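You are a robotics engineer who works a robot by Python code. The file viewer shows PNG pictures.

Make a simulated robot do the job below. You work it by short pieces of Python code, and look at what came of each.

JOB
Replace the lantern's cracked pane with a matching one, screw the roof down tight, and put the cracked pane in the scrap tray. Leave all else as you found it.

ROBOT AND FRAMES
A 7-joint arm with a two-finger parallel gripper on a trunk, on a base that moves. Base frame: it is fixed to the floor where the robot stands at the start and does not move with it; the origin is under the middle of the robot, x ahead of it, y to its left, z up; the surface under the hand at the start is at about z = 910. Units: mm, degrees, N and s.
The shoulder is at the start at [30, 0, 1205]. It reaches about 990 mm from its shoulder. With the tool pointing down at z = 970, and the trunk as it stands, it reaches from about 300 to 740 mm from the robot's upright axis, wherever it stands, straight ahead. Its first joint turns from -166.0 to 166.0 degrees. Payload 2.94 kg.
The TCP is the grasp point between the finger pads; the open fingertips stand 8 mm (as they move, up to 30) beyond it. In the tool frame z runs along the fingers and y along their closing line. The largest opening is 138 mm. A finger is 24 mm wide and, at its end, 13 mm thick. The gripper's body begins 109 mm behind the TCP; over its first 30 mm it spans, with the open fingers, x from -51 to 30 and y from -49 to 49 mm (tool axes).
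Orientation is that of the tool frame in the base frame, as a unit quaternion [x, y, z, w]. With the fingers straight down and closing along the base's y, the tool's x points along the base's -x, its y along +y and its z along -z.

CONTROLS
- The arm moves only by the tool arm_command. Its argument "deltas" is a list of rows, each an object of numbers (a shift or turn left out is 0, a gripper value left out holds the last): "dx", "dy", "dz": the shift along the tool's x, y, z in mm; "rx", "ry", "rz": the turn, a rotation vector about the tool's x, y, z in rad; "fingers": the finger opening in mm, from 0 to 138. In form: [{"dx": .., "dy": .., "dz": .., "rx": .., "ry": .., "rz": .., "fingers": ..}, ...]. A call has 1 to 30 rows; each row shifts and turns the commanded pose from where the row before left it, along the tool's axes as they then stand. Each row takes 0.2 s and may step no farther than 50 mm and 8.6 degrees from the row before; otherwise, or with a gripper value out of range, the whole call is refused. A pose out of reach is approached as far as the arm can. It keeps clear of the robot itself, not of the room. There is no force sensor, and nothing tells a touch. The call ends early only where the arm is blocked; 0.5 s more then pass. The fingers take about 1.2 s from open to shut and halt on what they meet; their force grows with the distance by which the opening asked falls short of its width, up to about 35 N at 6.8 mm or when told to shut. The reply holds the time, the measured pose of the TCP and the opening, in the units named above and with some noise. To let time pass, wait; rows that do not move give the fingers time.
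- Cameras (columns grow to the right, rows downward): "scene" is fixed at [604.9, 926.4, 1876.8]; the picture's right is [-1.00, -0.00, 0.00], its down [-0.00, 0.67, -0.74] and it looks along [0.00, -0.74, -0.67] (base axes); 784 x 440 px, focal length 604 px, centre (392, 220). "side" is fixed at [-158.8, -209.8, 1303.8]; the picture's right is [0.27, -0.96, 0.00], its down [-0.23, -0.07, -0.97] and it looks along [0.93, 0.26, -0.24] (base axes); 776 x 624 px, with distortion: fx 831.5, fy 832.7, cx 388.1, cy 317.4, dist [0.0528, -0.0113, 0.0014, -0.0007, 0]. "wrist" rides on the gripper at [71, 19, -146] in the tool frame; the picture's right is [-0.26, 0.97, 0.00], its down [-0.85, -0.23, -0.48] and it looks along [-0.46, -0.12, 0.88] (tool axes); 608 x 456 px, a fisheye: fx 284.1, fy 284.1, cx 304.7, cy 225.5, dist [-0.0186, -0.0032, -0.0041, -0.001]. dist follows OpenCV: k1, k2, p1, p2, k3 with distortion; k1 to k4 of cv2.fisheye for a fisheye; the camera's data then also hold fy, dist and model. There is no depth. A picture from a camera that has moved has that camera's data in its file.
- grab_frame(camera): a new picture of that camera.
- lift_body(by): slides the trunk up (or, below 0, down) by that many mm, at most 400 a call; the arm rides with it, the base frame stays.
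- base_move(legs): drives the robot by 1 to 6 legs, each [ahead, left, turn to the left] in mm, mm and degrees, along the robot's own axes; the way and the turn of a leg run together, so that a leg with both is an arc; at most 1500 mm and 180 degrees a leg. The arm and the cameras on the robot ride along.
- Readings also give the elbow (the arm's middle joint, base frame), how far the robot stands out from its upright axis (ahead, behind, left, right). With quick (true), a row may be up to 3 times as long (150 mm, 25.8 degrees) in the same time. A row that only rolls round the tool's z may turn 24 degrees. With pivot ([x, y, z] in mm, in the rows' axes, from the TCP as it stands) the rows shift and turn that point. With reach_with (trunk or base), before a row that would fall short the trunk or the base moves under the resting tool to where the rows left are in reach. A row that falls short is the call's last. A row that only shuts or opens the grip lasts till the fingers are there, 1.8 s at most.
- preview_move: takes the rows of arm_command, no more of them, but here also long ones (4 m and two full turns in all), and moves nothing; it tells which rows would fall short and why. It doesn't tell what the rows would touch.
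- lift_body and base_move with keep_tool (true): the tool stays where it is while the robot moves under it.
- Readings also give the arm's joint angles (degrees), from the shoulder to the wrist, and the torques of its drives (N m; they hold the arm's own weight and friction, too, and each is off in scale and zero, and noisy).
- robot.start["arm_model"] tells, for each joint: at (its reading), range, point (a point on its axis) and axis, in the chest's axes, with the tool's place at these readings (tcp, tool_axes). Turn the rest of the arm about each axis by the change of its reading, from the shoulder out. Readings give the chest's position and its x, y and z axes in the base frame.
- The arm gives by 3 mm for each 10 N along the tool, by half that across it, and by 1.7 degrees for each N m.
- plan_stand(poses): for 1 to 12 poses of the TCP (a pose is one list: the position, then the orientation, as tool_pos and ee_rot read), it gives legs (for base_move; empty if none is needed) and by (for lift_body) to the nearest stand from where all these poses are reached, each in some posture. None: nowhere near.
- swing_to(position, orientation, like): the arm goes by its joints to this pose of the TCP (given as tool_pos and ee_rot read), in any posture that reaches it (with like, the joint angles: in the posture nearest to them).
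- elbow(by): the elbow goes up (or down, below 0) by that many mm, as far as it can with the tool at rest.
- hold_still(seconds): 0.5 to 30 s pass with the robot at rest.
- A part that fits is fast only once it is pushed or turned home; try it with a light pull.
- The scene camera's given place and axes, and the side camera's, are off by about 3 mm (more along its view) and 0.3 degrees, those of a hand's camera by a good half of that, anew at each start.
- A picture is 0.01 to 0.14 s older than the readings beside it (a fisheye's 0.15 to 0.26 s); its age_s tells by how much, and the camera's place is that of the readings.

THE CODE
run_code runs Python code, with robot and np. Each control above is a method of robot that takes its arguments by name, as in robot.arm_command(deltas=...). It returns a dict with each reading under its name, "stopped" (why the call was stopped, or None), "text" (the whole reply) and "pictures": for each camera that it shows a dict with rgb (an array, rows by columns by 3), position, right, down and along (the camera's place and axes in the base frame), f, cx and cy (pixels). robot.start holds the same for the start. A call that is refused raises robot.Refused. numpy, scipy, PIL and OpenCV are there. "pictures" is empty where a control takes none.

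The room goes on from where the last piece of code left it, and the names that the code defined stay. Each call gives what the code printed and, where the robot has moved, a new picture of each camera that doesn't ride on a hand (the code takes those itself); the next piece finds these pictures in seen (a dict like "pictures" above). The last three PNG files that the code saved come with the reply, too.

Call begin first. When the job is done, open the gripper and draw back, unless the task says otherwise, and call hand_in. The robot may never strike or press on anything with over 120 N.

Request:
begin()

```text
The code runs in /workdir/runs/start0.
t: 0.0
tool_pos: [398.4, -169.6, 1266.9]
ee_rot: [0.001, 1.0, 0.0, 0.0]
grip_width: 138.0
joint angles: [18.0, 3.2, -7.3, 96.2, 0.4, 80.6, -25.3]
joint torques: [-0.97, -9.38, -0.26, -8.6, -0.05, 0.16, -0.04]
elbow: [77.9, -19.4, 1562.6]
trunk travel left (down, up): [-425.0, 29.0]
robot x, y, heading: [2.4, -3.6, -0.0]
stands out: [448.0, 283.0, 283.0, 283.0]
chest position: [-0.7, -0.2, 1205.4]
chest axes: [[1.0, 0.0, 0.0], [0.0, 1.0, 0.0], [0.0, 0.0, 1.0]]
at 0 s; pictures: scene, side
```

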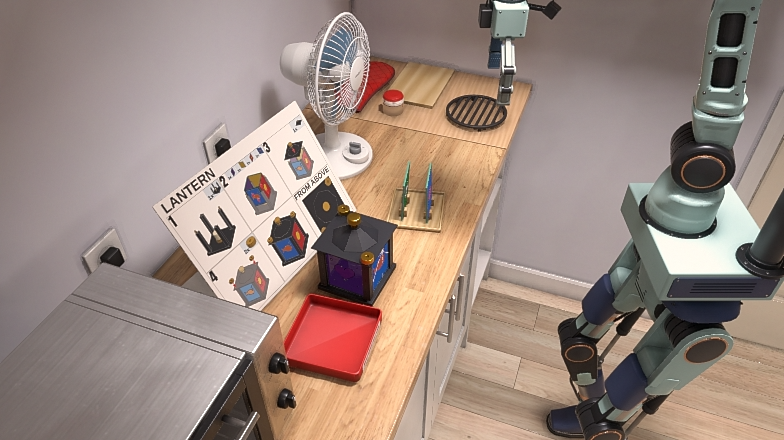

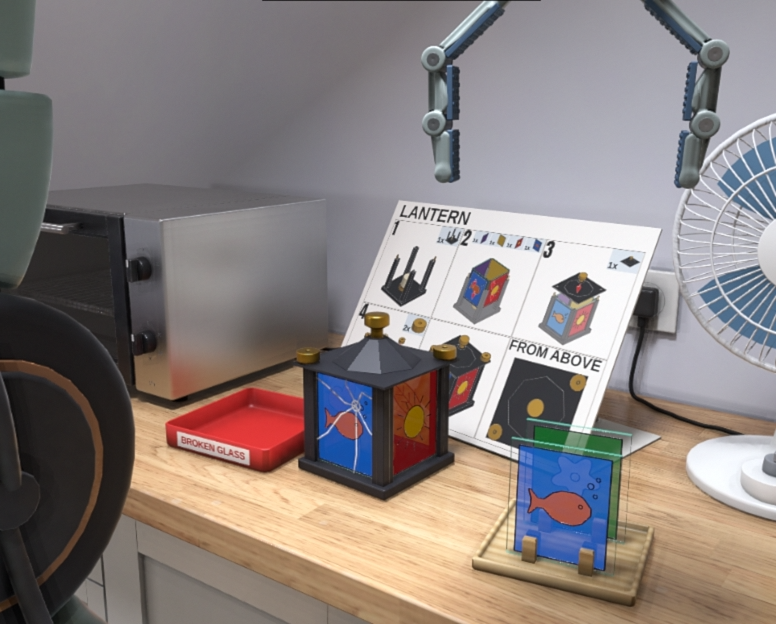

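```python
import cv2, json
from PIL import Image
print({k:(v if k!='pictures' else list(v.keys())) for k,v in robot.start.items()})
for c in ['scene','side','wrist']:
    r=robot.grab_frame(camera=c)
    p=r['pictures'][c]
    print(c,{k:v for k,v in p.items() if k!='rgb'})
    if c=='side': side0=p
    if c=='scene': scene0=p
    if c=='wrist': wrist0=p
def crop(p,box,s,name):
    im=Image.fromarray(p['rgb'] if isinstance(p,dict) else p).crop(box)
    im=im.resize((int(im.width*s),int(im.height*s)),Image.BICUBIC); im.save(name)
crop(side0,(280,190,680,620),2.6,'a.png')
crop(scene0,(140,80,480,400),3.4,'b.png')
crop(wrist0,(0,0,608,456),1.8,'c.png')
```

```text
{'stopped': None, 'text': 't: 0.0\ntool_pos: [398.4, -169.6, 1266.9]\nee_rot: [0.001, 1.0, 0.0, 0.0]\ngrip_width: 138.0\njoint angles: [18.0, 3.2, -7.3, 96.2, 0.4, 80.6, -25.3]\njoint torques: [-0.97, -9.38, -0.26, -8.6, -0.05, 0.16, -0.04]\nelbow: [77.9, -19.4, 1562.6]\ntrunk travel left (down, up): [-425.0, 29.0]\nrobot x, y, heading: [2.4, -3.6, -0.0]\nstands out: [448.0, 283.0, 283.0, 283.0]\nchest position: [-0.7, -0.2, 1205.4]\nchest axes: [[1.0, 0.0, 0.0], [0.0, 1.0, 0.0], [0.0, 0.0, 1.0]]', 't': 0.0, 'tool_pos': [398.4, -169.6, 1266.9], 'ee_rot': [0.001, 1.0, 0.0, 0.0], 'grip_width': 138.0, 'joint angles': [18.0, 3.2, -7.3, 96.2, 0.4, 80.6, -25.3], 'joint torques': [-0.97, -9.38, -0.26, -8.6, -0.05, 0.16, -0.04], 'elbow': [77.9, -19.4, 1562.6], 'trunk travel left (down, up)': [-425.0, 29.0], 'robot x, y, heading': [2.4, -3.6, -0.0], 'stands out': [448.0, 283.0, 283.0, 283.0], 'chest position': [-0.7, -0.2, 1205.4], 'chest axes': [[1.0, 0.0, 0.0], [0.0, 1.0, 0.0], [0.0, 0.0, 1.0]], 'pictures': ['scene', 'wrist', 'side'], 'arm_model': {'at': [18.02, 3.2, -7.27, 96.24, 0.41, 80.59, -25.34], 'range': [[-164.0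, 164.0], [-84.0, 118.0], [-147.0, 147.0], [2.0, 147.0], [-164.0, 164.0], [-115.0, 115.0], [-172.0, 172.0]], 'point': [[30.0, 0.0, -140.0], [30.0, 0.0, 0.0], [35.7, -1.9, 107.8], [80.0, -20.8, 357.5], [185.0, -70.3, 373.0], [397.2, -170.8, 334.0], [397.2, -170.8, 264.0]], 'axis': [[0.0, 0.0, -1.0], [0.3093, 0.951, 0.0], [0.053, -0.0173, 0.9984], [0.427, 0.9042, -0.0071], [0.8916, -0.4223, -0.1636], [0.428, 0.9038, -0.0001], [0.0, -0.0001, -1.0]], 'slides': [False, False, False, False, False, False, False], 'tcp': [397.2, -170.8, 62.0], 'tool_axes': [[-1.0, 0.0, 0.0], [0.0, 1.0, -0.0001], [0.0, -0.0001, -1.0]]}}
scene {'position': array([ 604.9,  926.4, 1876.8]), 'right': array([-1.    , -0.0029,  0.    ]), 'down': array([-0.0019,  0.6708, -0.7416]), 'along': array([ 0.0021, -0.7416, -0.6708]), 'f': 604.4, 'cx': 392.0, 'cy': 220.0, 'age_s': 0.096}
side {'position': array([-158.8, -209.8, 1303.8]), 'right': array([ 0.2711, -0.9626,  0.    ]), 'down': array([-0.2315, -0.0652, -0.9707]), 'along': array([ 0.9343,  0.2631, -0.2405]), 'f': 831.5, 'cx': 388.1, 'cy': 317.4, 'fy': 832.7, 'dist': array([ 0.0528, -0.0113,  0.0014, -0.0007,  0.    ]), 'model': 'radial', 'age_s': 0.106}
wrist {'position': array([ 327.3, -151.7, 1412.5]), 'right': array([ 2.633e-01,  9.647e-01, -2.000e-04]), 'down': array([ 0.8482, -0.2315,  0.4765]), 'along': array([ 0.4597, -0.1257, -0.8792]), 'f': 284.1, 'cx': 304.7, 'cy': 225.5, 'fy': 284.1, 'dist': array([-0.0186, -0.0032, -0.0041, -0.001 ]), 'model': 'fisheye', 'age_s': 0.217}
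at 0 s; pictures: a.png, b.png, c.png
```

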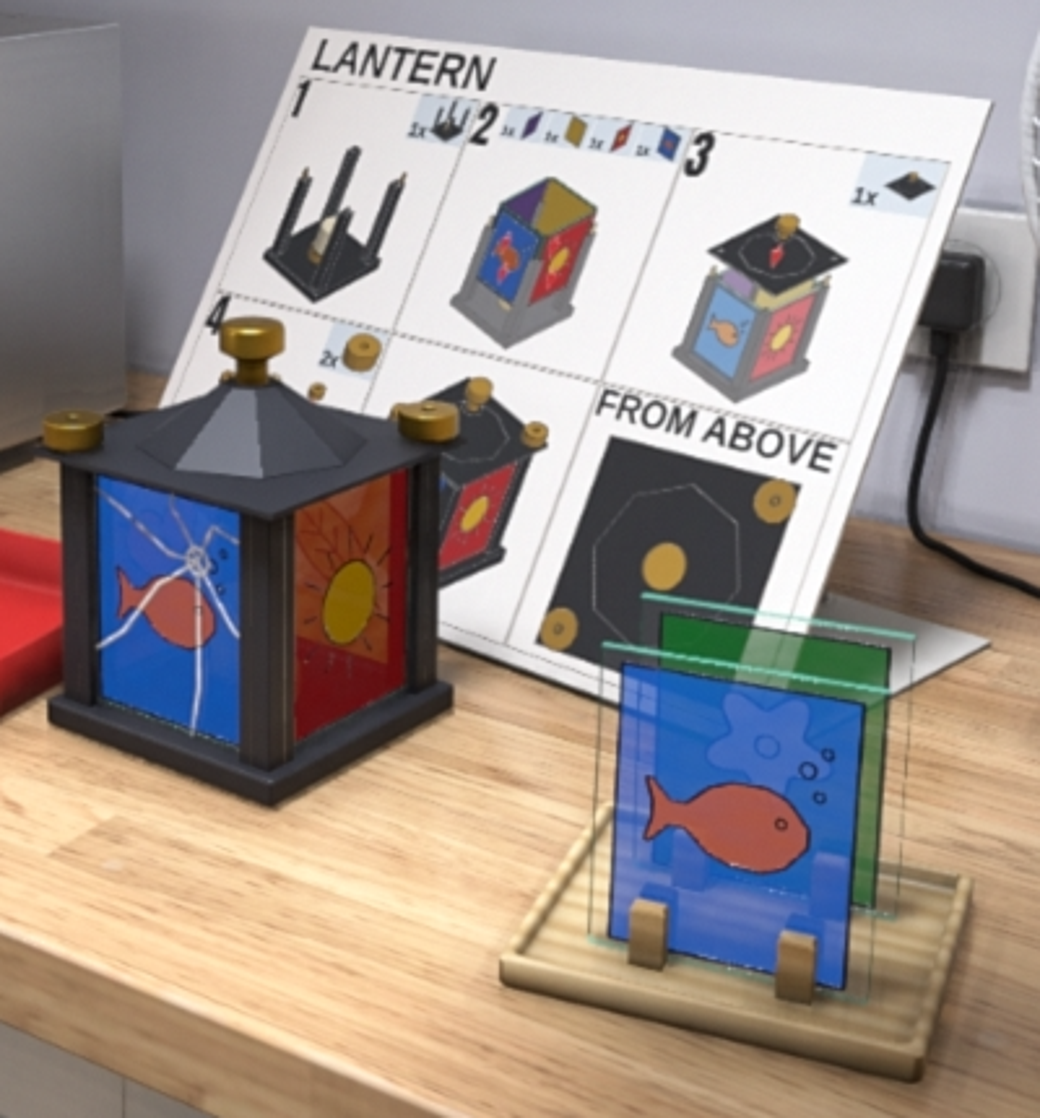

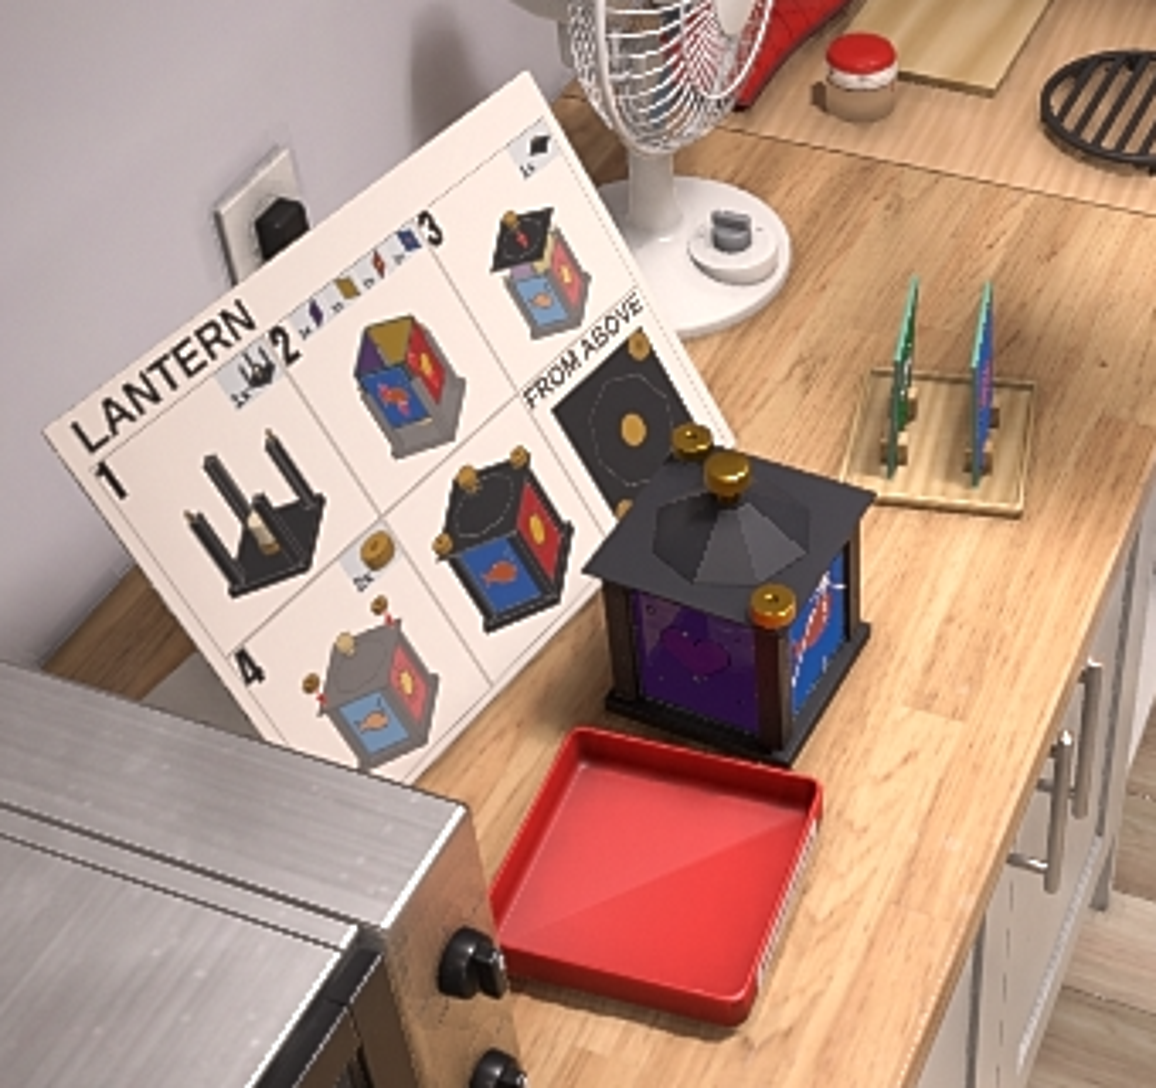

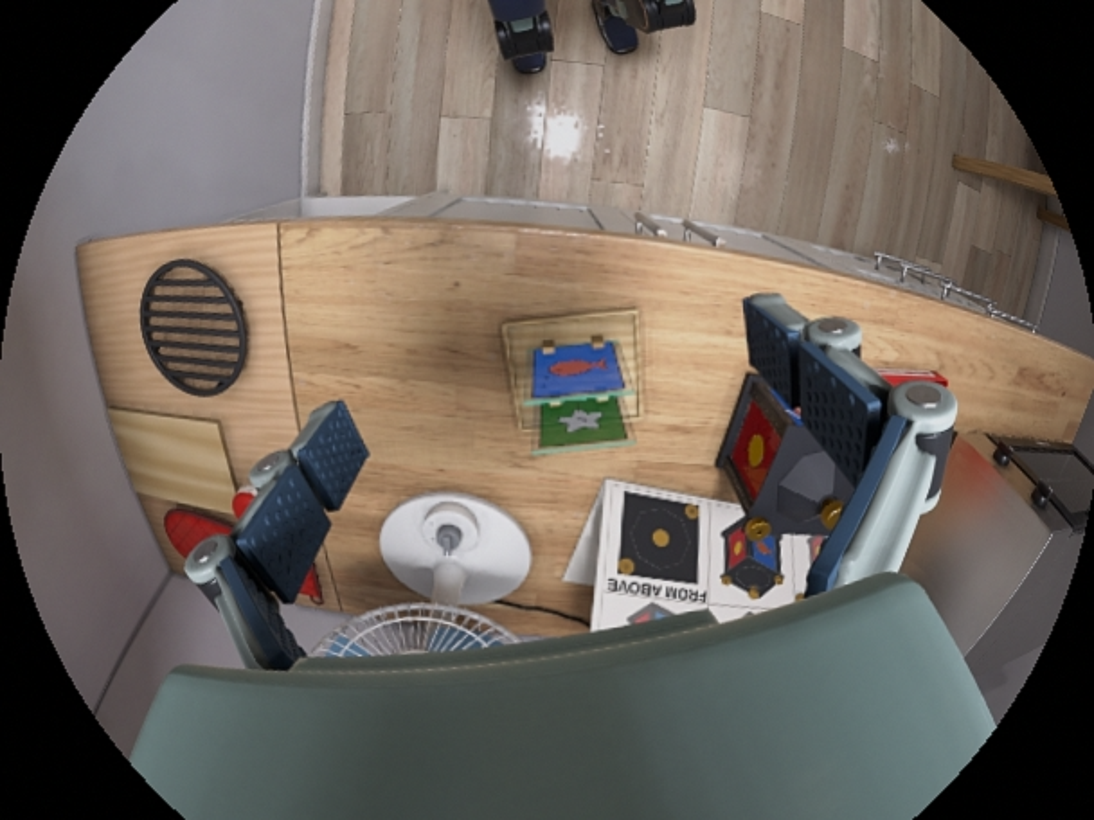

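```python
from scipy.spatial.transform import Rotation as Rot
from scipy.optimize import least_squares
def proj(p,X):
    X=np.atleast_2d(np.array(X,float)); d=X-p['position']
    c=np.stack([d@p['right'],d@p['down'],d@p['along']],1)
    fx=p['f']; fy=p.get('fy',fx); m=p.get('model')
    if m=='fisheye':
        r=np.hypot(c[:,0],c[:,1]); th=np.arctan2(r,c[:,2]); k=p['dist']
        td=th*(1+k[0]*th**2+k[1]*th**4+k[2]*th**6+k[3]*th**8)
        s=td/np.maximum(r,1e-9); x=c[:,0]*s; y=c[:,1]*s
    else:
        x=c[:,0]/c[:,2]; y=c[:,1]/c[:,2]
        if m=='radial':
            k1,k2,p1,p2,k3=p['dist']; r2=x*x+y*y; f=1+k1*r2+k2*r2**2+k3*r2**3
            x,y=x*f+2*p1*x*y+p2*(r2+2*x*x), y*f+p1*(r2+2*y*y)+2*p2*x*y
    return np.stack([fx*x+p['cx'],fy*y+p['cy']],1)
def ray(p,uv):
    fx=p['f']; fy=p.get('fy',fx); m=p.get('model')
    x=(uv[0]-p['cx'])/fx; y=(uv[1]-p['cy'])/fy
    if m=='fisheye':
        td=np.hypot(x,y); th=td; k=p['dist']
        for i in range(30): th=td/(1+k[0]*th**2+k[1]*th**4+k[2]*th**6+k[3]*th**8)
        c=np.array([np.sin(th)*x/max(td,1e-9),np.sin(th)*y/max(td,1e-9),np.cos(th)])
    else:
        if m=='radial':
            k1,k2,p1,p2,k3=p['dist']; x0,y0=x,y
            for i in range(20):
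                r2=x*x+y*y; f=1+k1*r2+k2*r2**2+k3*r2**3
                x,y=(x0-2*p1*x*y-p2*(r2+2*x*x))/f,(y0-p1*(r2+2*y*y)-2*p2*x*y)/f
        c=np.array([x,y,1.])
    d=c[0]*p['right']+c[1]*p['down']+c[2]*p['along']
    return d/np.linalg.norm(d)
def onz(p,uv,z):
    d=ray(p,uv); return p['position']+d*(z-p['position'][2])/d[2]
def tri(obs):
    A=np.zeros((3,3)); b=np.zeros(3)
    for p,uv in obs:
        d=ray(p,uv); M=np.eye(3)-np.outer(d,d); A+=M; b+=M@p['position']
    X=np.linalg.solve(A,b)
    r=least_squares(lambda X:np.concatenate([proj(p,X)[0]-uv for p,uv in obs]),X)
    return r.x, np.round(r.fun,1)
np.set_printoptions(precision=2,suppress=True,linewidth=160)
A=lambda u,v:(280+(u+.5)/2.6-.5,190+(v+.5)/2.6-.5)
B=lambda u,v:(140+(u+.5)/3.4-.5,80+(v+.5)/3.4-.5)
for n,a,b in [('knob top',(251,327),(727,466)),('nutL',(73,418),(772,599)),('nutR',(428,410),(692,435)),('roof near corner',(274,517),(876,494)),('roof L corner',(36,456),(783,634)),
  ('blue top L',(603,645),(975,358)),('blue top R',(890,690),(989,284)),('green top L',(643,595),(896,355)),('green top R',(914,637),(915,279)),('base near',(272,805),(868,640)),('rack',(500,962),(1021,511))]:
    print(n,*tri([(side0,A(*a)),(scene0,B(*b))]))
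for uv in [(575,730),(822,785),(745,1005),(490,930)]: print('tray',onz(scene0,B(*uv),935))
for uv in [(44,428),(527,72)]: print('sheet')
print(tri([(side0,A(308,27)),(scene0,B(44,428))]),tri([(side0,A(993,100)),(scene0,B(527,72))]))
```

```text
knob top [ 683.86   41.43 1087.62] [-0.4  0.5 -0.4 -1.1]
nutL [ 656.89  111.55 1050.03] [-0.5  0.5 -0.6 -1.2]
nutR [ 710.45  -29.23 1049.78] [-0.4  0.4 -0.3 -0.9]
roof near corner [ 597.96    6.99 1035.35] [-0.5  0.5 -0.6 -1.4]
roof L corner [ 650.11  125.55 1034.56] [-0.3  0.3 -0.3 -0.6]
blue top L [ 530.11 -128.71 1025.64] [ 0.3 -0.3  0.4  0.9]
blue top R [ 518.78 -221.3  1024.57] [-0.4  0.5 -0.5 -1.7]
green top L [ 582.79 -135.93 1024.75] [ 0.  -0.   0.   0.1]
green top R [ 569.87 -228.77 1023.63] [-0.4  0.6 -0.5 -1.8]
base near [603.75   9.95 912.51] [-0.9  0.8 -1.2 -2.2]
rack [ 498.15 -101.04  920.61] [-0.4  0.4 -0.7 -1.3]
tray [777.41 112.33 935.  ]
tray [628.19 154.21 935.  ]
tray [666.79 304.04 935.  ]
tray [808.97 256.61 935.  ]
sheet
sheet
(array([1033.83,  111.33, 1175.3 ]), array([-0.5,  0.6, -0.2, -0.9])) (array([ 825.41, -251.53, 1174.29]), array([-0.5,  0.8, -0.2, -1.9]))
at 0 s; pictures: none, as the robot has not moved
```

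```python
def ortho(p,z,x0,x1,y0,y1,s,name=None,grid=50):
    # picture: up = +x, left = +y
    H=int((x1-x0)*s); W=int((y1-y0)*s)
    xs=x1-(np.arange(H)+.5)/s; ys=y1-(np.arange(W)+.5)/s
    XX,YY=np.meshgrid(xs,ys,indexing='ij')
    uv=proj(p,np.stack([XX.ravel(),YY.ravel(),np.full(XX.size,z)],1)).reshape(H,W,2).astype(np.float32)
    im=cv2.remap(p['rgb'],uv[...,0],uv[...,1],cv2.INTER_CUBIC).copy()
    if grid:
        ov=im.copy()
        for x in np.arange(np.ceil(x0/grid)*grid,x1,grid):
            r=int((x1-x)*s); cv2.line(ov,(0,r),(W,r),(0,255,255),1); cv2.putText(im,'%d'%x,(2,r-2),0,0.45,(0,255,0),1); cv2.putText(ov,'%d'%x,(2,r-2),0,0.45,(0,255,0),1)
        for y in np.arange(np.ceil(y0/grid)*grid,y1,grid):
            c=int((y1-y)*s); cv2.line(ov,(c,0),(c,H),(0,255,255),1); cv2.putText(im,'%d'%y,(c+2,12),0,0.45,(0,255,0),1); cv2.putText(ov,'%d'%y,(c+2,12),0,0.45,(0,255,0),1)
        im=cv2.addWeighted(im,.7,ov,.3,0)
    if name: Image.fromarray(im).save(name)
    return im
ortho(scene0,910,250,1100,-750,500,1,'a.png',100)
ortho(wrist0,910,250,1100,-750,500,1,'b.png',100)
def Rdown(yaw):
    return Rot.from_euler('z',yaw,degrees=True)*Rot.from_quat([0,1,0,0])
poses=[[657,111,1042]+list(Rdown(0).as_quat()),[711,-29,1042]+list(Rdown(0).as_quat()),[684,41,1200]+list(Rdown(0).as_quat()),[720,207,960]+list(Rdown(66).as_quat()),[524,-175,1010]+list(Rdown(66).as_quat())]
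print(robot.plan_stand(poses=poses))
```

```text
{'stopped': None, 'text': 'legs: [[150.0, 75.0, 0.0]]\nby: 0.0', 'legs': [[150.0, 75.0, 0.0]], 'by': 0.0, 'pictures': {}}
at 0 s; pictures: scene, side, a.png, b.png
```

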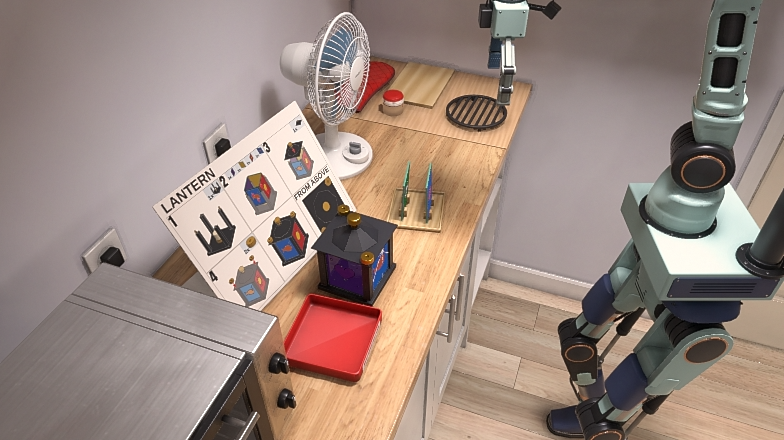

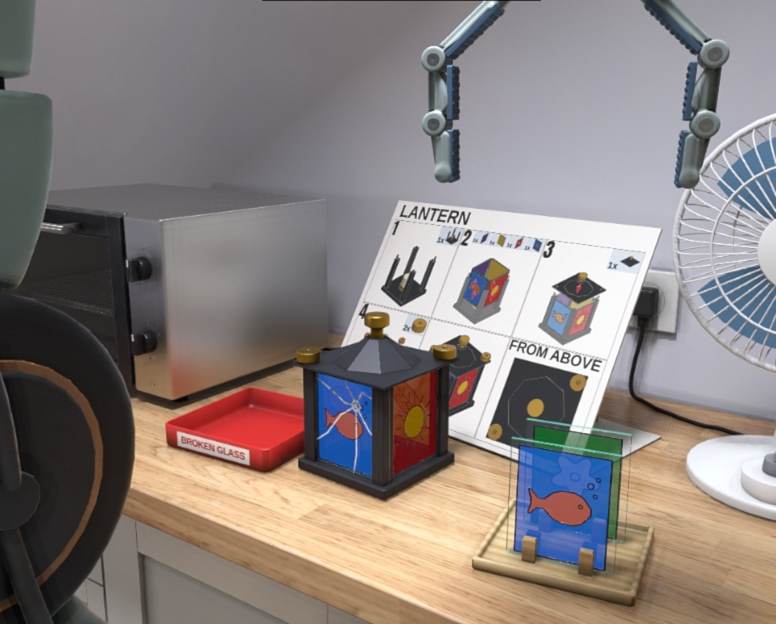

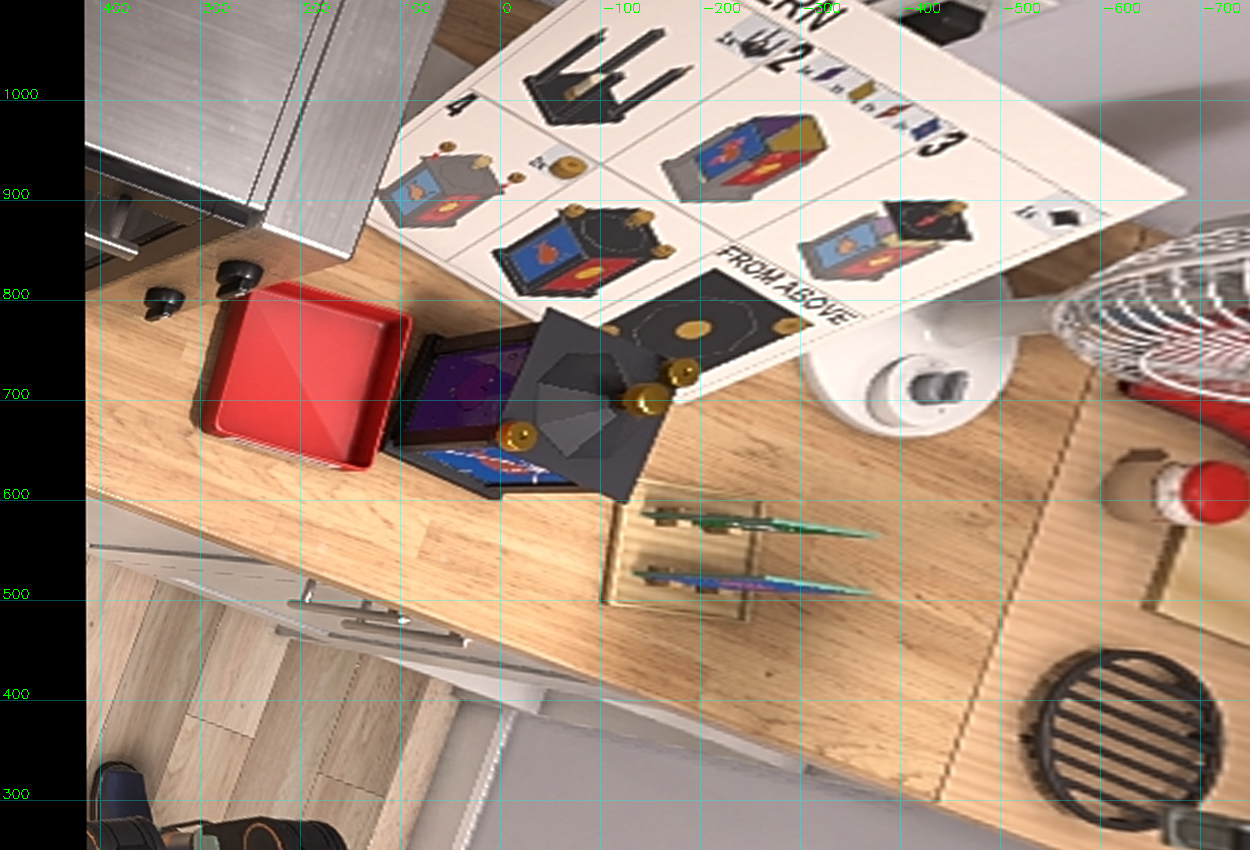

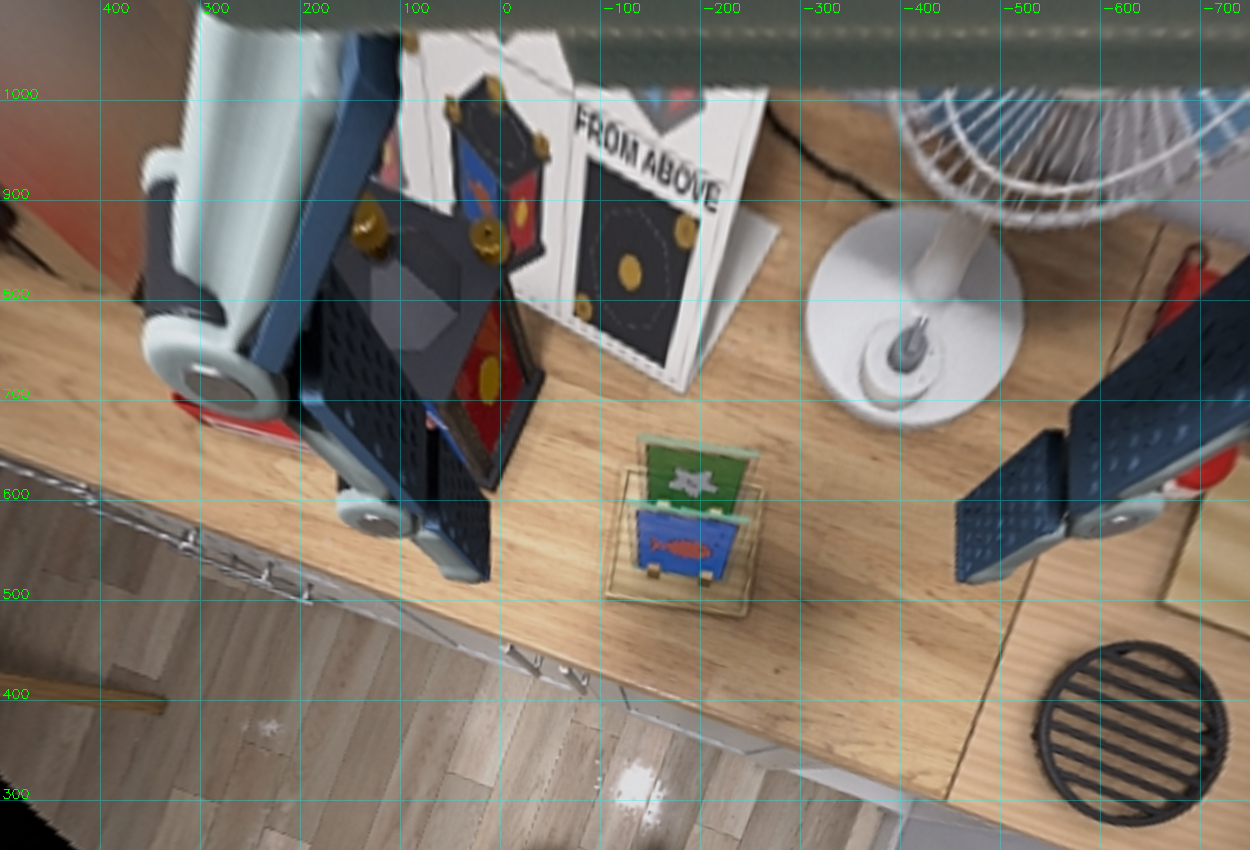

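```python
r=robot.base_move(legs=[[125,80,0]])
print(r['text'])
r=robot.grab_frame(camera='wrist'); print(r['text']); print(r.keys())
for i in range(5):
    r=robot.hold_still(seconds=0.5); print(r['tool_pos'],r['ee_rot'],r['robot x, y, heading'],r['chest position'],r['joint angles'],r['joint torques'],r['grip_width'])
for c in ['side','scene']:
    p=robot.grab_frame(camera=c)['pictures'][c]; print({k:v for k,v in p.items() if k!='rgb'})
```

```text
t: 1.6
tool_pos: [522.3, -90.3, 1266.4]
ee_rot: [0.001, 1.0, 0.0, 0.0]
grip_width: 138.0
joint angles: [18.0, 3.2, -7.3, 96.2, 0.4, 80.6, -25.4]
joint torques: [-0.86, -9.66, -0.23, -8.51, -0.09, 0.14, 0.0]
elbow: [205.1, 56.9, 1562.4]
trunk travel left (down, up): [-425.0, 29.0]
robot x, y, heading: [127.5, 76.6, -0.1]
stands out: [449.0, 283.0, 283.0, 283.0]
chest position: [124.4, 80.2, 1203.9]
chest axes: [[1.0, 0.0, -0.0003], [0.0, 1.0, -0.0002], [0.0003, 0.0002, 1.0]]
taken
dict_keys(['stopped', 'text', 'taken', 'pictures'])
[522.4, -90.2, 1266.5] [0.001, 1.0, 0.0, 0.0] [128.0, 76.9, -0.1] [124.6, 80.3, 1203.9] [18.0, 3.2, -7.3, 96.2, 0.4, 80.6, -25.3] [-0.86, -9.38, -0.32, -8.7, -0.08, 0.16, -0.06] 138.0
[522.5, -90.2, 1266.5] [0.001, 1.0, 0.0, 0.0] [128.0, 76.9, -0.1] [124.6, 80.3, 1203.9] [18.0, 3.2, -7.3, 96.2, 0.4, 80.6, -25.3] [-0.93, -9.4, -0.36, -8.52, -0.09, 0.16, -0.07] 138.0
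[522.5, -90.2, 1266.5] [0.001, 1.0, 0.0, 0.0] [128.0, 76.9, -0.1] [124.6, 80.3, 1203.9] [18.0, 3.2, -7.3, 96.2, 0.4, 80.6, -25.3] [-0.84, -9.47, -0.36, -8.56, -0.07, 0.14, -0.06] 138.0
[522.5, -90.2, 1266.5] [0.001, 1.0, 0.0, 0.0] [128.0, 76.9, -0.1] [124.6, 80.3, 1203.9] [18.0, 3.2, -7.3, 96.2, 0.4, 80.6, -25.3] [-0.77, -9.45, -0.39, -8.67, -0.05, 0.13, -0.04] 138.0
[522.5, -90.2, 1266.5] [0.001, 1.0, 0.0, 0.0] [128.0, 76.9, -0.1] [124.6, 80.3, 1203.9] [18.0, 3.2, -7.3, 96.2, 0.4, 80.6, -25.3] [-0.86, -9.46, -0.27, -8.76, -0.06, 0.14, -0.05] 138.0
{'position': array([-158.8, -209.8, 1303.8]), 'right': array([ 0.27, -0.96,  0.  ]), 'down': array([-0.23, -0.07, -0.97]), 'along': array([ 0.93,  0.26, -0.24]), 'f': 831.5, 'cx': 388.1, 'cy': 317.4, 'fy': 832.7, 'dist': array([ 0.05, -0.01,  0.  , -0.  ,  0.  ]), 'model': 'radial', 'age_s': 0.107}
{'position': array([ 604.9,  926.4, 1876.8]), 'right': array([-1., -0.,  0.]), 'down': array([-0.  ,  0.67, -0.74]), 'along': array([ 0.  , -0.74, -0.67]), 'f': 604.4, 'cx': 392.0, 'cy': 220.0, 'age_s': 0.096}
at 4 s; pictures: scene, side
```

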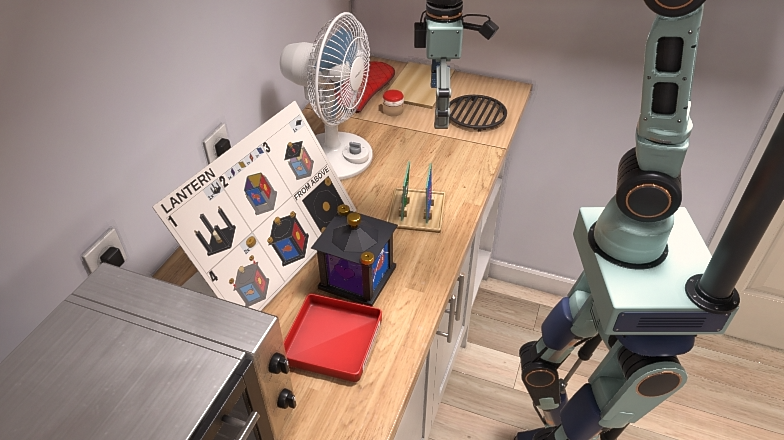

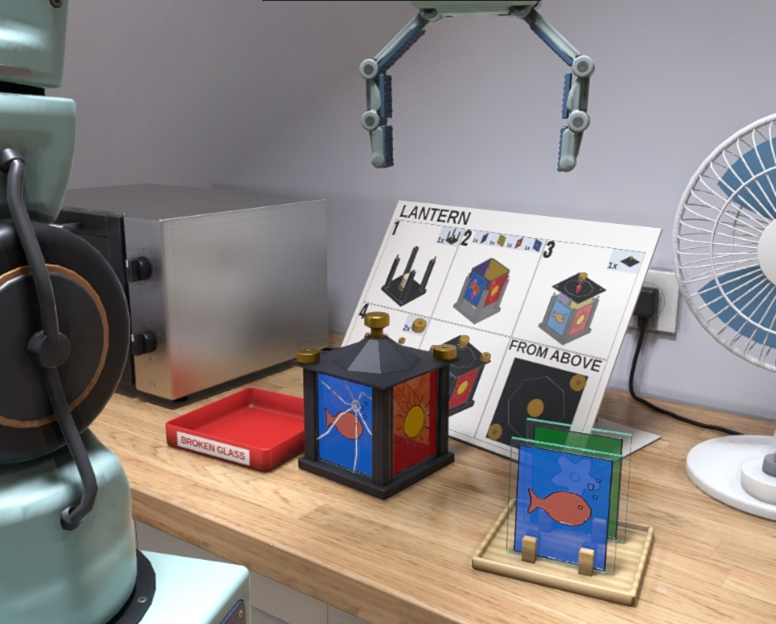

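```python
LAST=r
def upd(r):
    global LAST
    if 'tool_pos' in r: LAST=r
    if r.get('stopped'): print('STOPPED:',r['stopped'])
    return r
def pose(r=None):
    r=r or LAST
    return np.array(r['tool_pos'],float),Rot.from_quat(r['ee_rot'])
def yaw_of(R):
    m=R.as_matrix(); return np.degrees(np.arctan2(-m[0,1],m[1,1]))
def st(tag=''):
    p,R=pose(); z=R.as_matrix()[:,2]
    print(tag,'t',LAST['t'],'p',p,'yaw %.1f'%yaw_of(R),'zax',np.round(z*1000).astype(int),'g',LAST['grip_width'],'q',LAST['joint angles'],'tq',LAST['joint torques'],'chz',LAST['chest position'][2])
def mkrows(p0,R0,p1,R1,step=30,ang=8,n=None,rv=None):
    if rv is None: rv=(R0.inv()*R1).as_rotvec()
    d=np.array(p1,float)-p0
    n=n or max(1,int(np.ceil(np.linalg.norm(d)/step)),int(np.ceil(np.degrees(np.linalg.norm(rv))/ang)))
    rows=[]; R=R0
    for i in range(n):
        dl=R.inv().apply(d/n); w=rv/n
        rows.append(dict(dx=float(dl[0]),dy=float(dl[1]),dz=float(dl[2]),rx=float(w[0]),ry=float(w[1]),rz=float(w[2])))
        R=R*Rot.from_rotvec(w)
    return rows
def send(rows):
    for i in range(0,len(rows),30):
        r=upd(robot.arm_command(deltas=rows[i:i+30]))
        if r.get('stopped'): print(r['text']); return r
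    return r
def hold(s=0.5): return upd(robot.hold_still(seconds=s))
def fing(w,wait=1): return send([dict(fingers=float(w))]+[dict(dx=0.0)]*wait)
def snap(c):
    return robot.grab_frame(camera=c)['pictures'][c]
def snapN(c,n=4):
    ps=[snap(c) for i in range(n)]
    p=dict(ps[-1]); p['rgb']=np.mean([q['rgb'].astype(np.float32) for q in ps],0).round().astype(np.uint8); return p
FG={}
for w in [138,80,50,35,22,10,0]:
    r=fing(w); hold(0.5); FG[w]=(snap('side'),snap('wrist'),snap('scene'),LAST); print(w,LAST['grip_width'],LAST['tool_pos'])
print(r['text']); print(r['pictures'].keys())
tiles=[]
for w in FG:
    im=FG[w][0]['rgb'][0:220,340:610].copy(); im=cv2.resize(im,None,fx=1.6,fy=1.6,interpolation=cv2.INTER_CUBIC)
    P,R=pose(FG[w][3])
    for k in [0,10,20,30]:
        u,v=proj(FG[w][0],P+R.apply([0,0,k]))[0]; cv2.circle(im,(int((u-340+.5)*1.6),int((v+.5)*1.6)),2,(255,0,0),-1)
    cv2.putText(im,str(w),(5,20),0,.7,(255,255,0),2); tiles.append(im)
tiles.append(tiles[0]*0)
Image.fromarray(np.vstack([np.hstack(tiles[:4]),np.hstack(tiles[4:])])).save('a.png')
Image.fromarray(np.vstack([np.hstack([FG[50][1]['rgb'],FG[22][1]['rgb']]),np.hstack([FG[10][1]['rgb'],FG[0][1]['rgb']])])).save('b.png')
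```

```text
138 138.0 [522.5, -90.2, 1266.5]
80 79.7 [522.5, -90.2, 1266.5]
50 49.8 [522.5, -90.2, 1266.5]
35 35.1 [522.5, -90.2, 1266.5]
22 21.6 [522.5, -90.2, 1266.5]
10 9.7 [522.5, -90.2, 1266.5]
0 0.1 [522.5, -90.2, 1266.5]
t: 13.4
tool_pos: [522.5, -90.2, 1266.5]
ee_rot: [0.001, 1.0, 0.0, 0.0]
grip_width: 0.1
joint angles: [18.0, 3.2, -7.3, 96.2, 0.4, 80.6, -25.3]
joint torques: [-0.78, -9.49, -0.34, -8.48, -0.05, 0.17, -0.05]
elbow: [205.1, 56.9, 1562.4]
joints allow a turn about the tool's z of: [190.0, -140.0]
trunk travel left (down, up): [-425.0, 29.0]
robot x, y, heading: [128.0, 76.9, -0.1]
stands out: [448.0, 283.0, 283.0, 283.0]
chest position: [124.6, 80.3, 1203.9]
chest axes: [[1.0, 0.0, 0.0], [0.0, 1.0, 0.0], [0.0, 0.0, 1.0]]
dict_keys([])
at 14 s; pictures: scene, side, a.png, b.png
```

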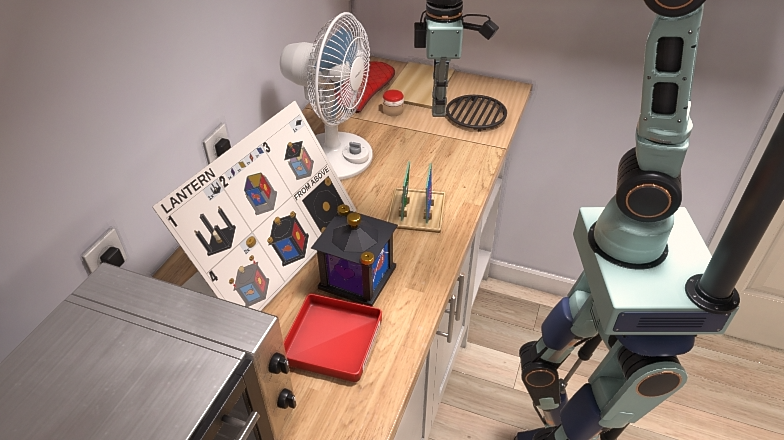

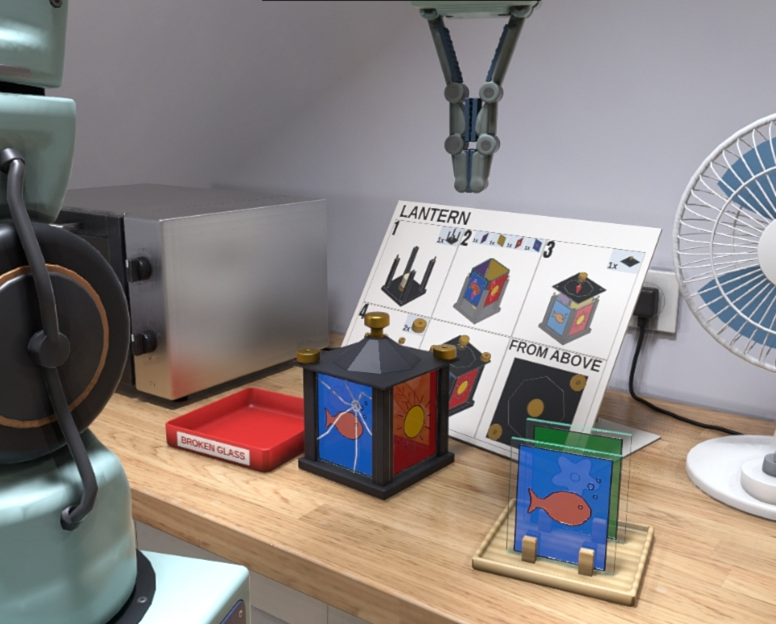

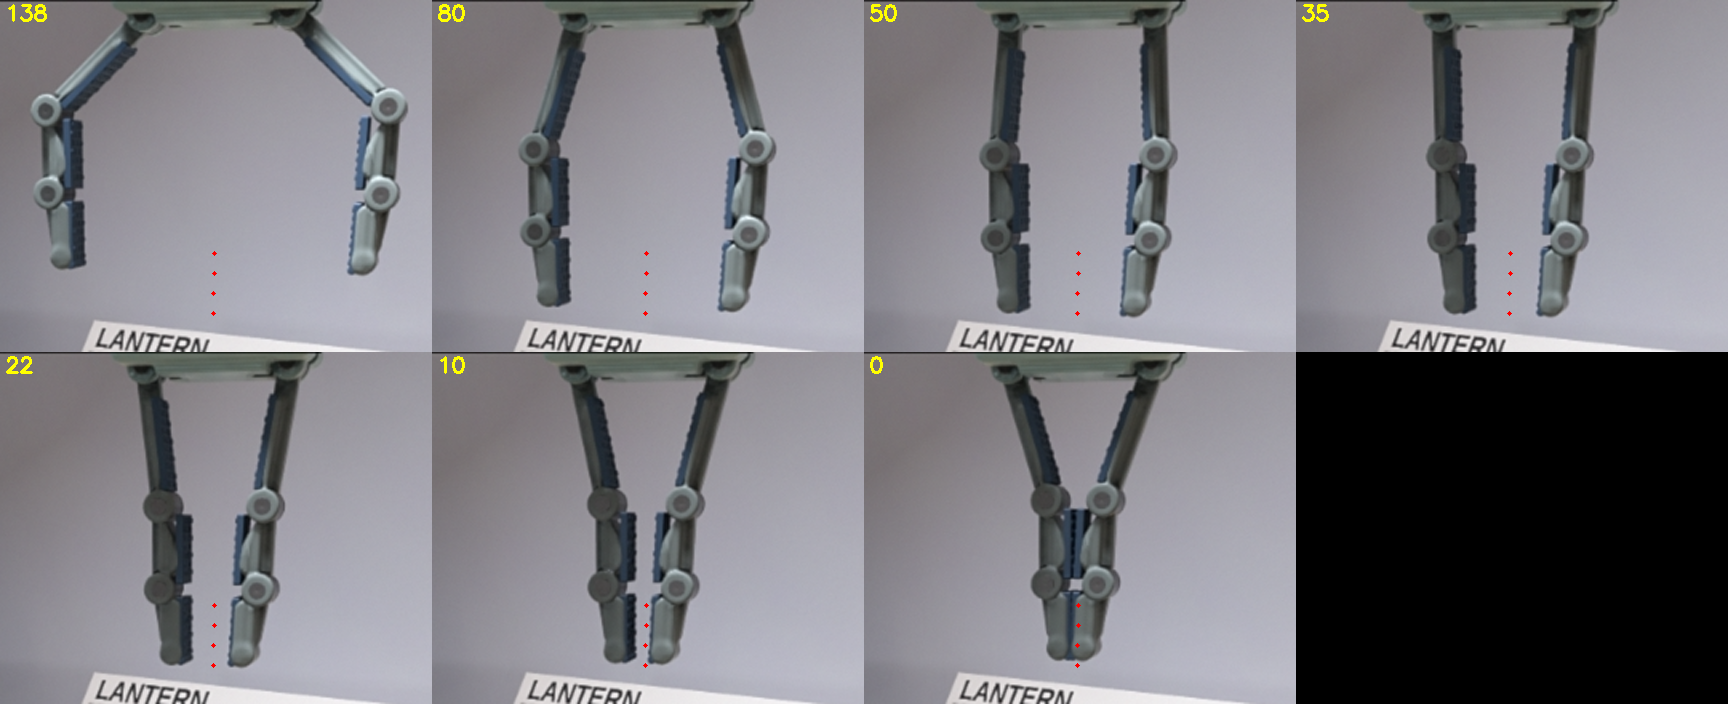

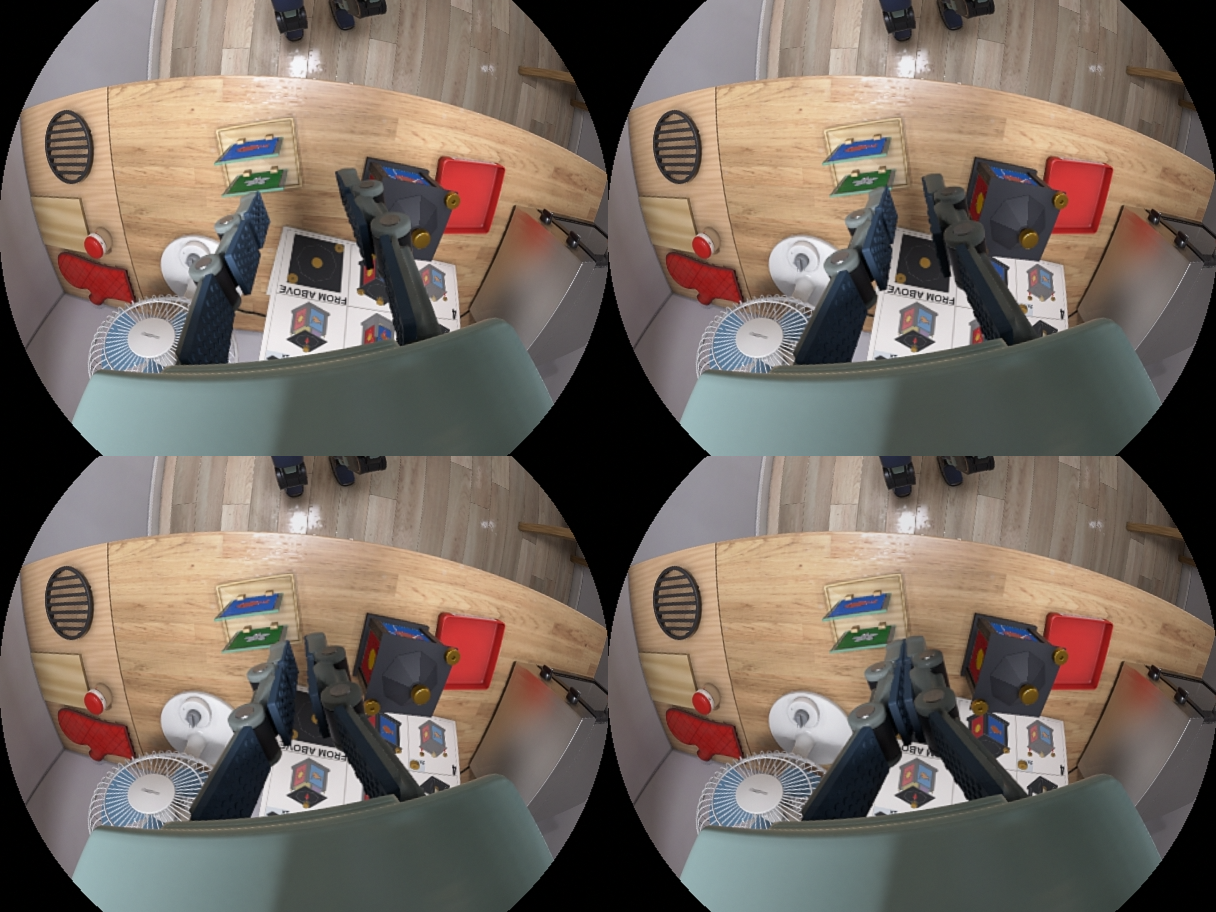

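```python
def tip(w): return 30-(63-np.sqrt(63**2-((w-42)/2)**2))
def go(p,yaw=None,R=None,step=30,fix=True,f=None,tol=0.25,ang=8):
    p=np.array(p,float); p0,R0=pose()
    rv=None
    if R is None:
        if yaw is None: yaw=YAW()
        R=Rdown(yaw)
        dy=yaw-YAW()
        if abs(dy)>170:
            mid=YAW()+dy/2; go((p+p0)/2,mid,step=step,fix=False,f=f); return go(p,yaw,step=step,fix=fix,f=f)
    rows=mkrows(p0,R0,p,R,step,ang)
    if f is not None: rows[0]['fingers']=float(f)
    r=send(rows)
    if r.get('stopped'): return r
    if fix:
        for i in range(3):
            hold(0.5); p0,R0=pose()
            e=np.linalg.norm(p-p0); ea=np.degrees((R0.inv()*R).magnitude())
            if e<tol and ea<0.2: break
            if e>6 or ea>3: print('large error',p-p0,ea); break
            r=send(mkrows(p0,R0,p,R,n=1))
    return LAST
def YAW():
    # unwrapped yaw, by joint 7
    p,R=pose(); y=yaw_of(R); c=np.array(LAST['chest position'])
    az=np.degrees(np.arctan2(p[1]-c[1],p[0]-c[0]-30)); est=az-LAST['joint angles'][6]
    return y+360*np.round((est-y)/360)
fing(138)
V=[]
def view():
    hold(0.5); p=snapN('wrist',3); p['P'],p['R']=pose(); p['g']=LAST['grip_width']; V.append(p); return p
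go([600,20,1230],0); st(); view()
go([640,40,1150],-24); st(); view()
go([670,30,1150],66); st(); view()
Image.fromarray(np.hstack([V[0]['rgb'],V[1]['rgb'],V[2]['rgb']])).save('a.png')
crop(V[1],(150,60,450,330),4,'b.png')
```

```text
t 20.5 p [ 600.8   19.8 1230.1] yaw -0.0 zax [    0     0 -1000] g 138.2 q [7.9, 11.1, 0.0, 92.7, 0.0, 76.2, -7.8] tq [-0.96, -11.34, -0.27, -8.8, -0.08, 0.23, -0.02] chz 1203.9
 t 25.8 p [ 641.    40.8 1150.1] yaw -24.2 zax [   -2    -2 -1000] g 138.2 q [3.2, 20.0, -2.0, 93.9, 0.7, 66.3, 18.7] tq [-0.71, -13.73, -0.29, -8.22, -0.02, 0.17, -0.06] chz 1203.9
 t 32.5 p [ 670.9   30.4 1149.7] yaw 66.0 zax [   -2    -1 -1000] g 138.2 q [15.2, 24.9, 13.2, 86.9, -6.0, 68.9, -67.2] tq [-0.73, -15.34, 0.6, -8.44, -0.07, 0.24, -0.07] chz 1203.9
at 33 s; pictures: scene, side, a.png, b.png
```

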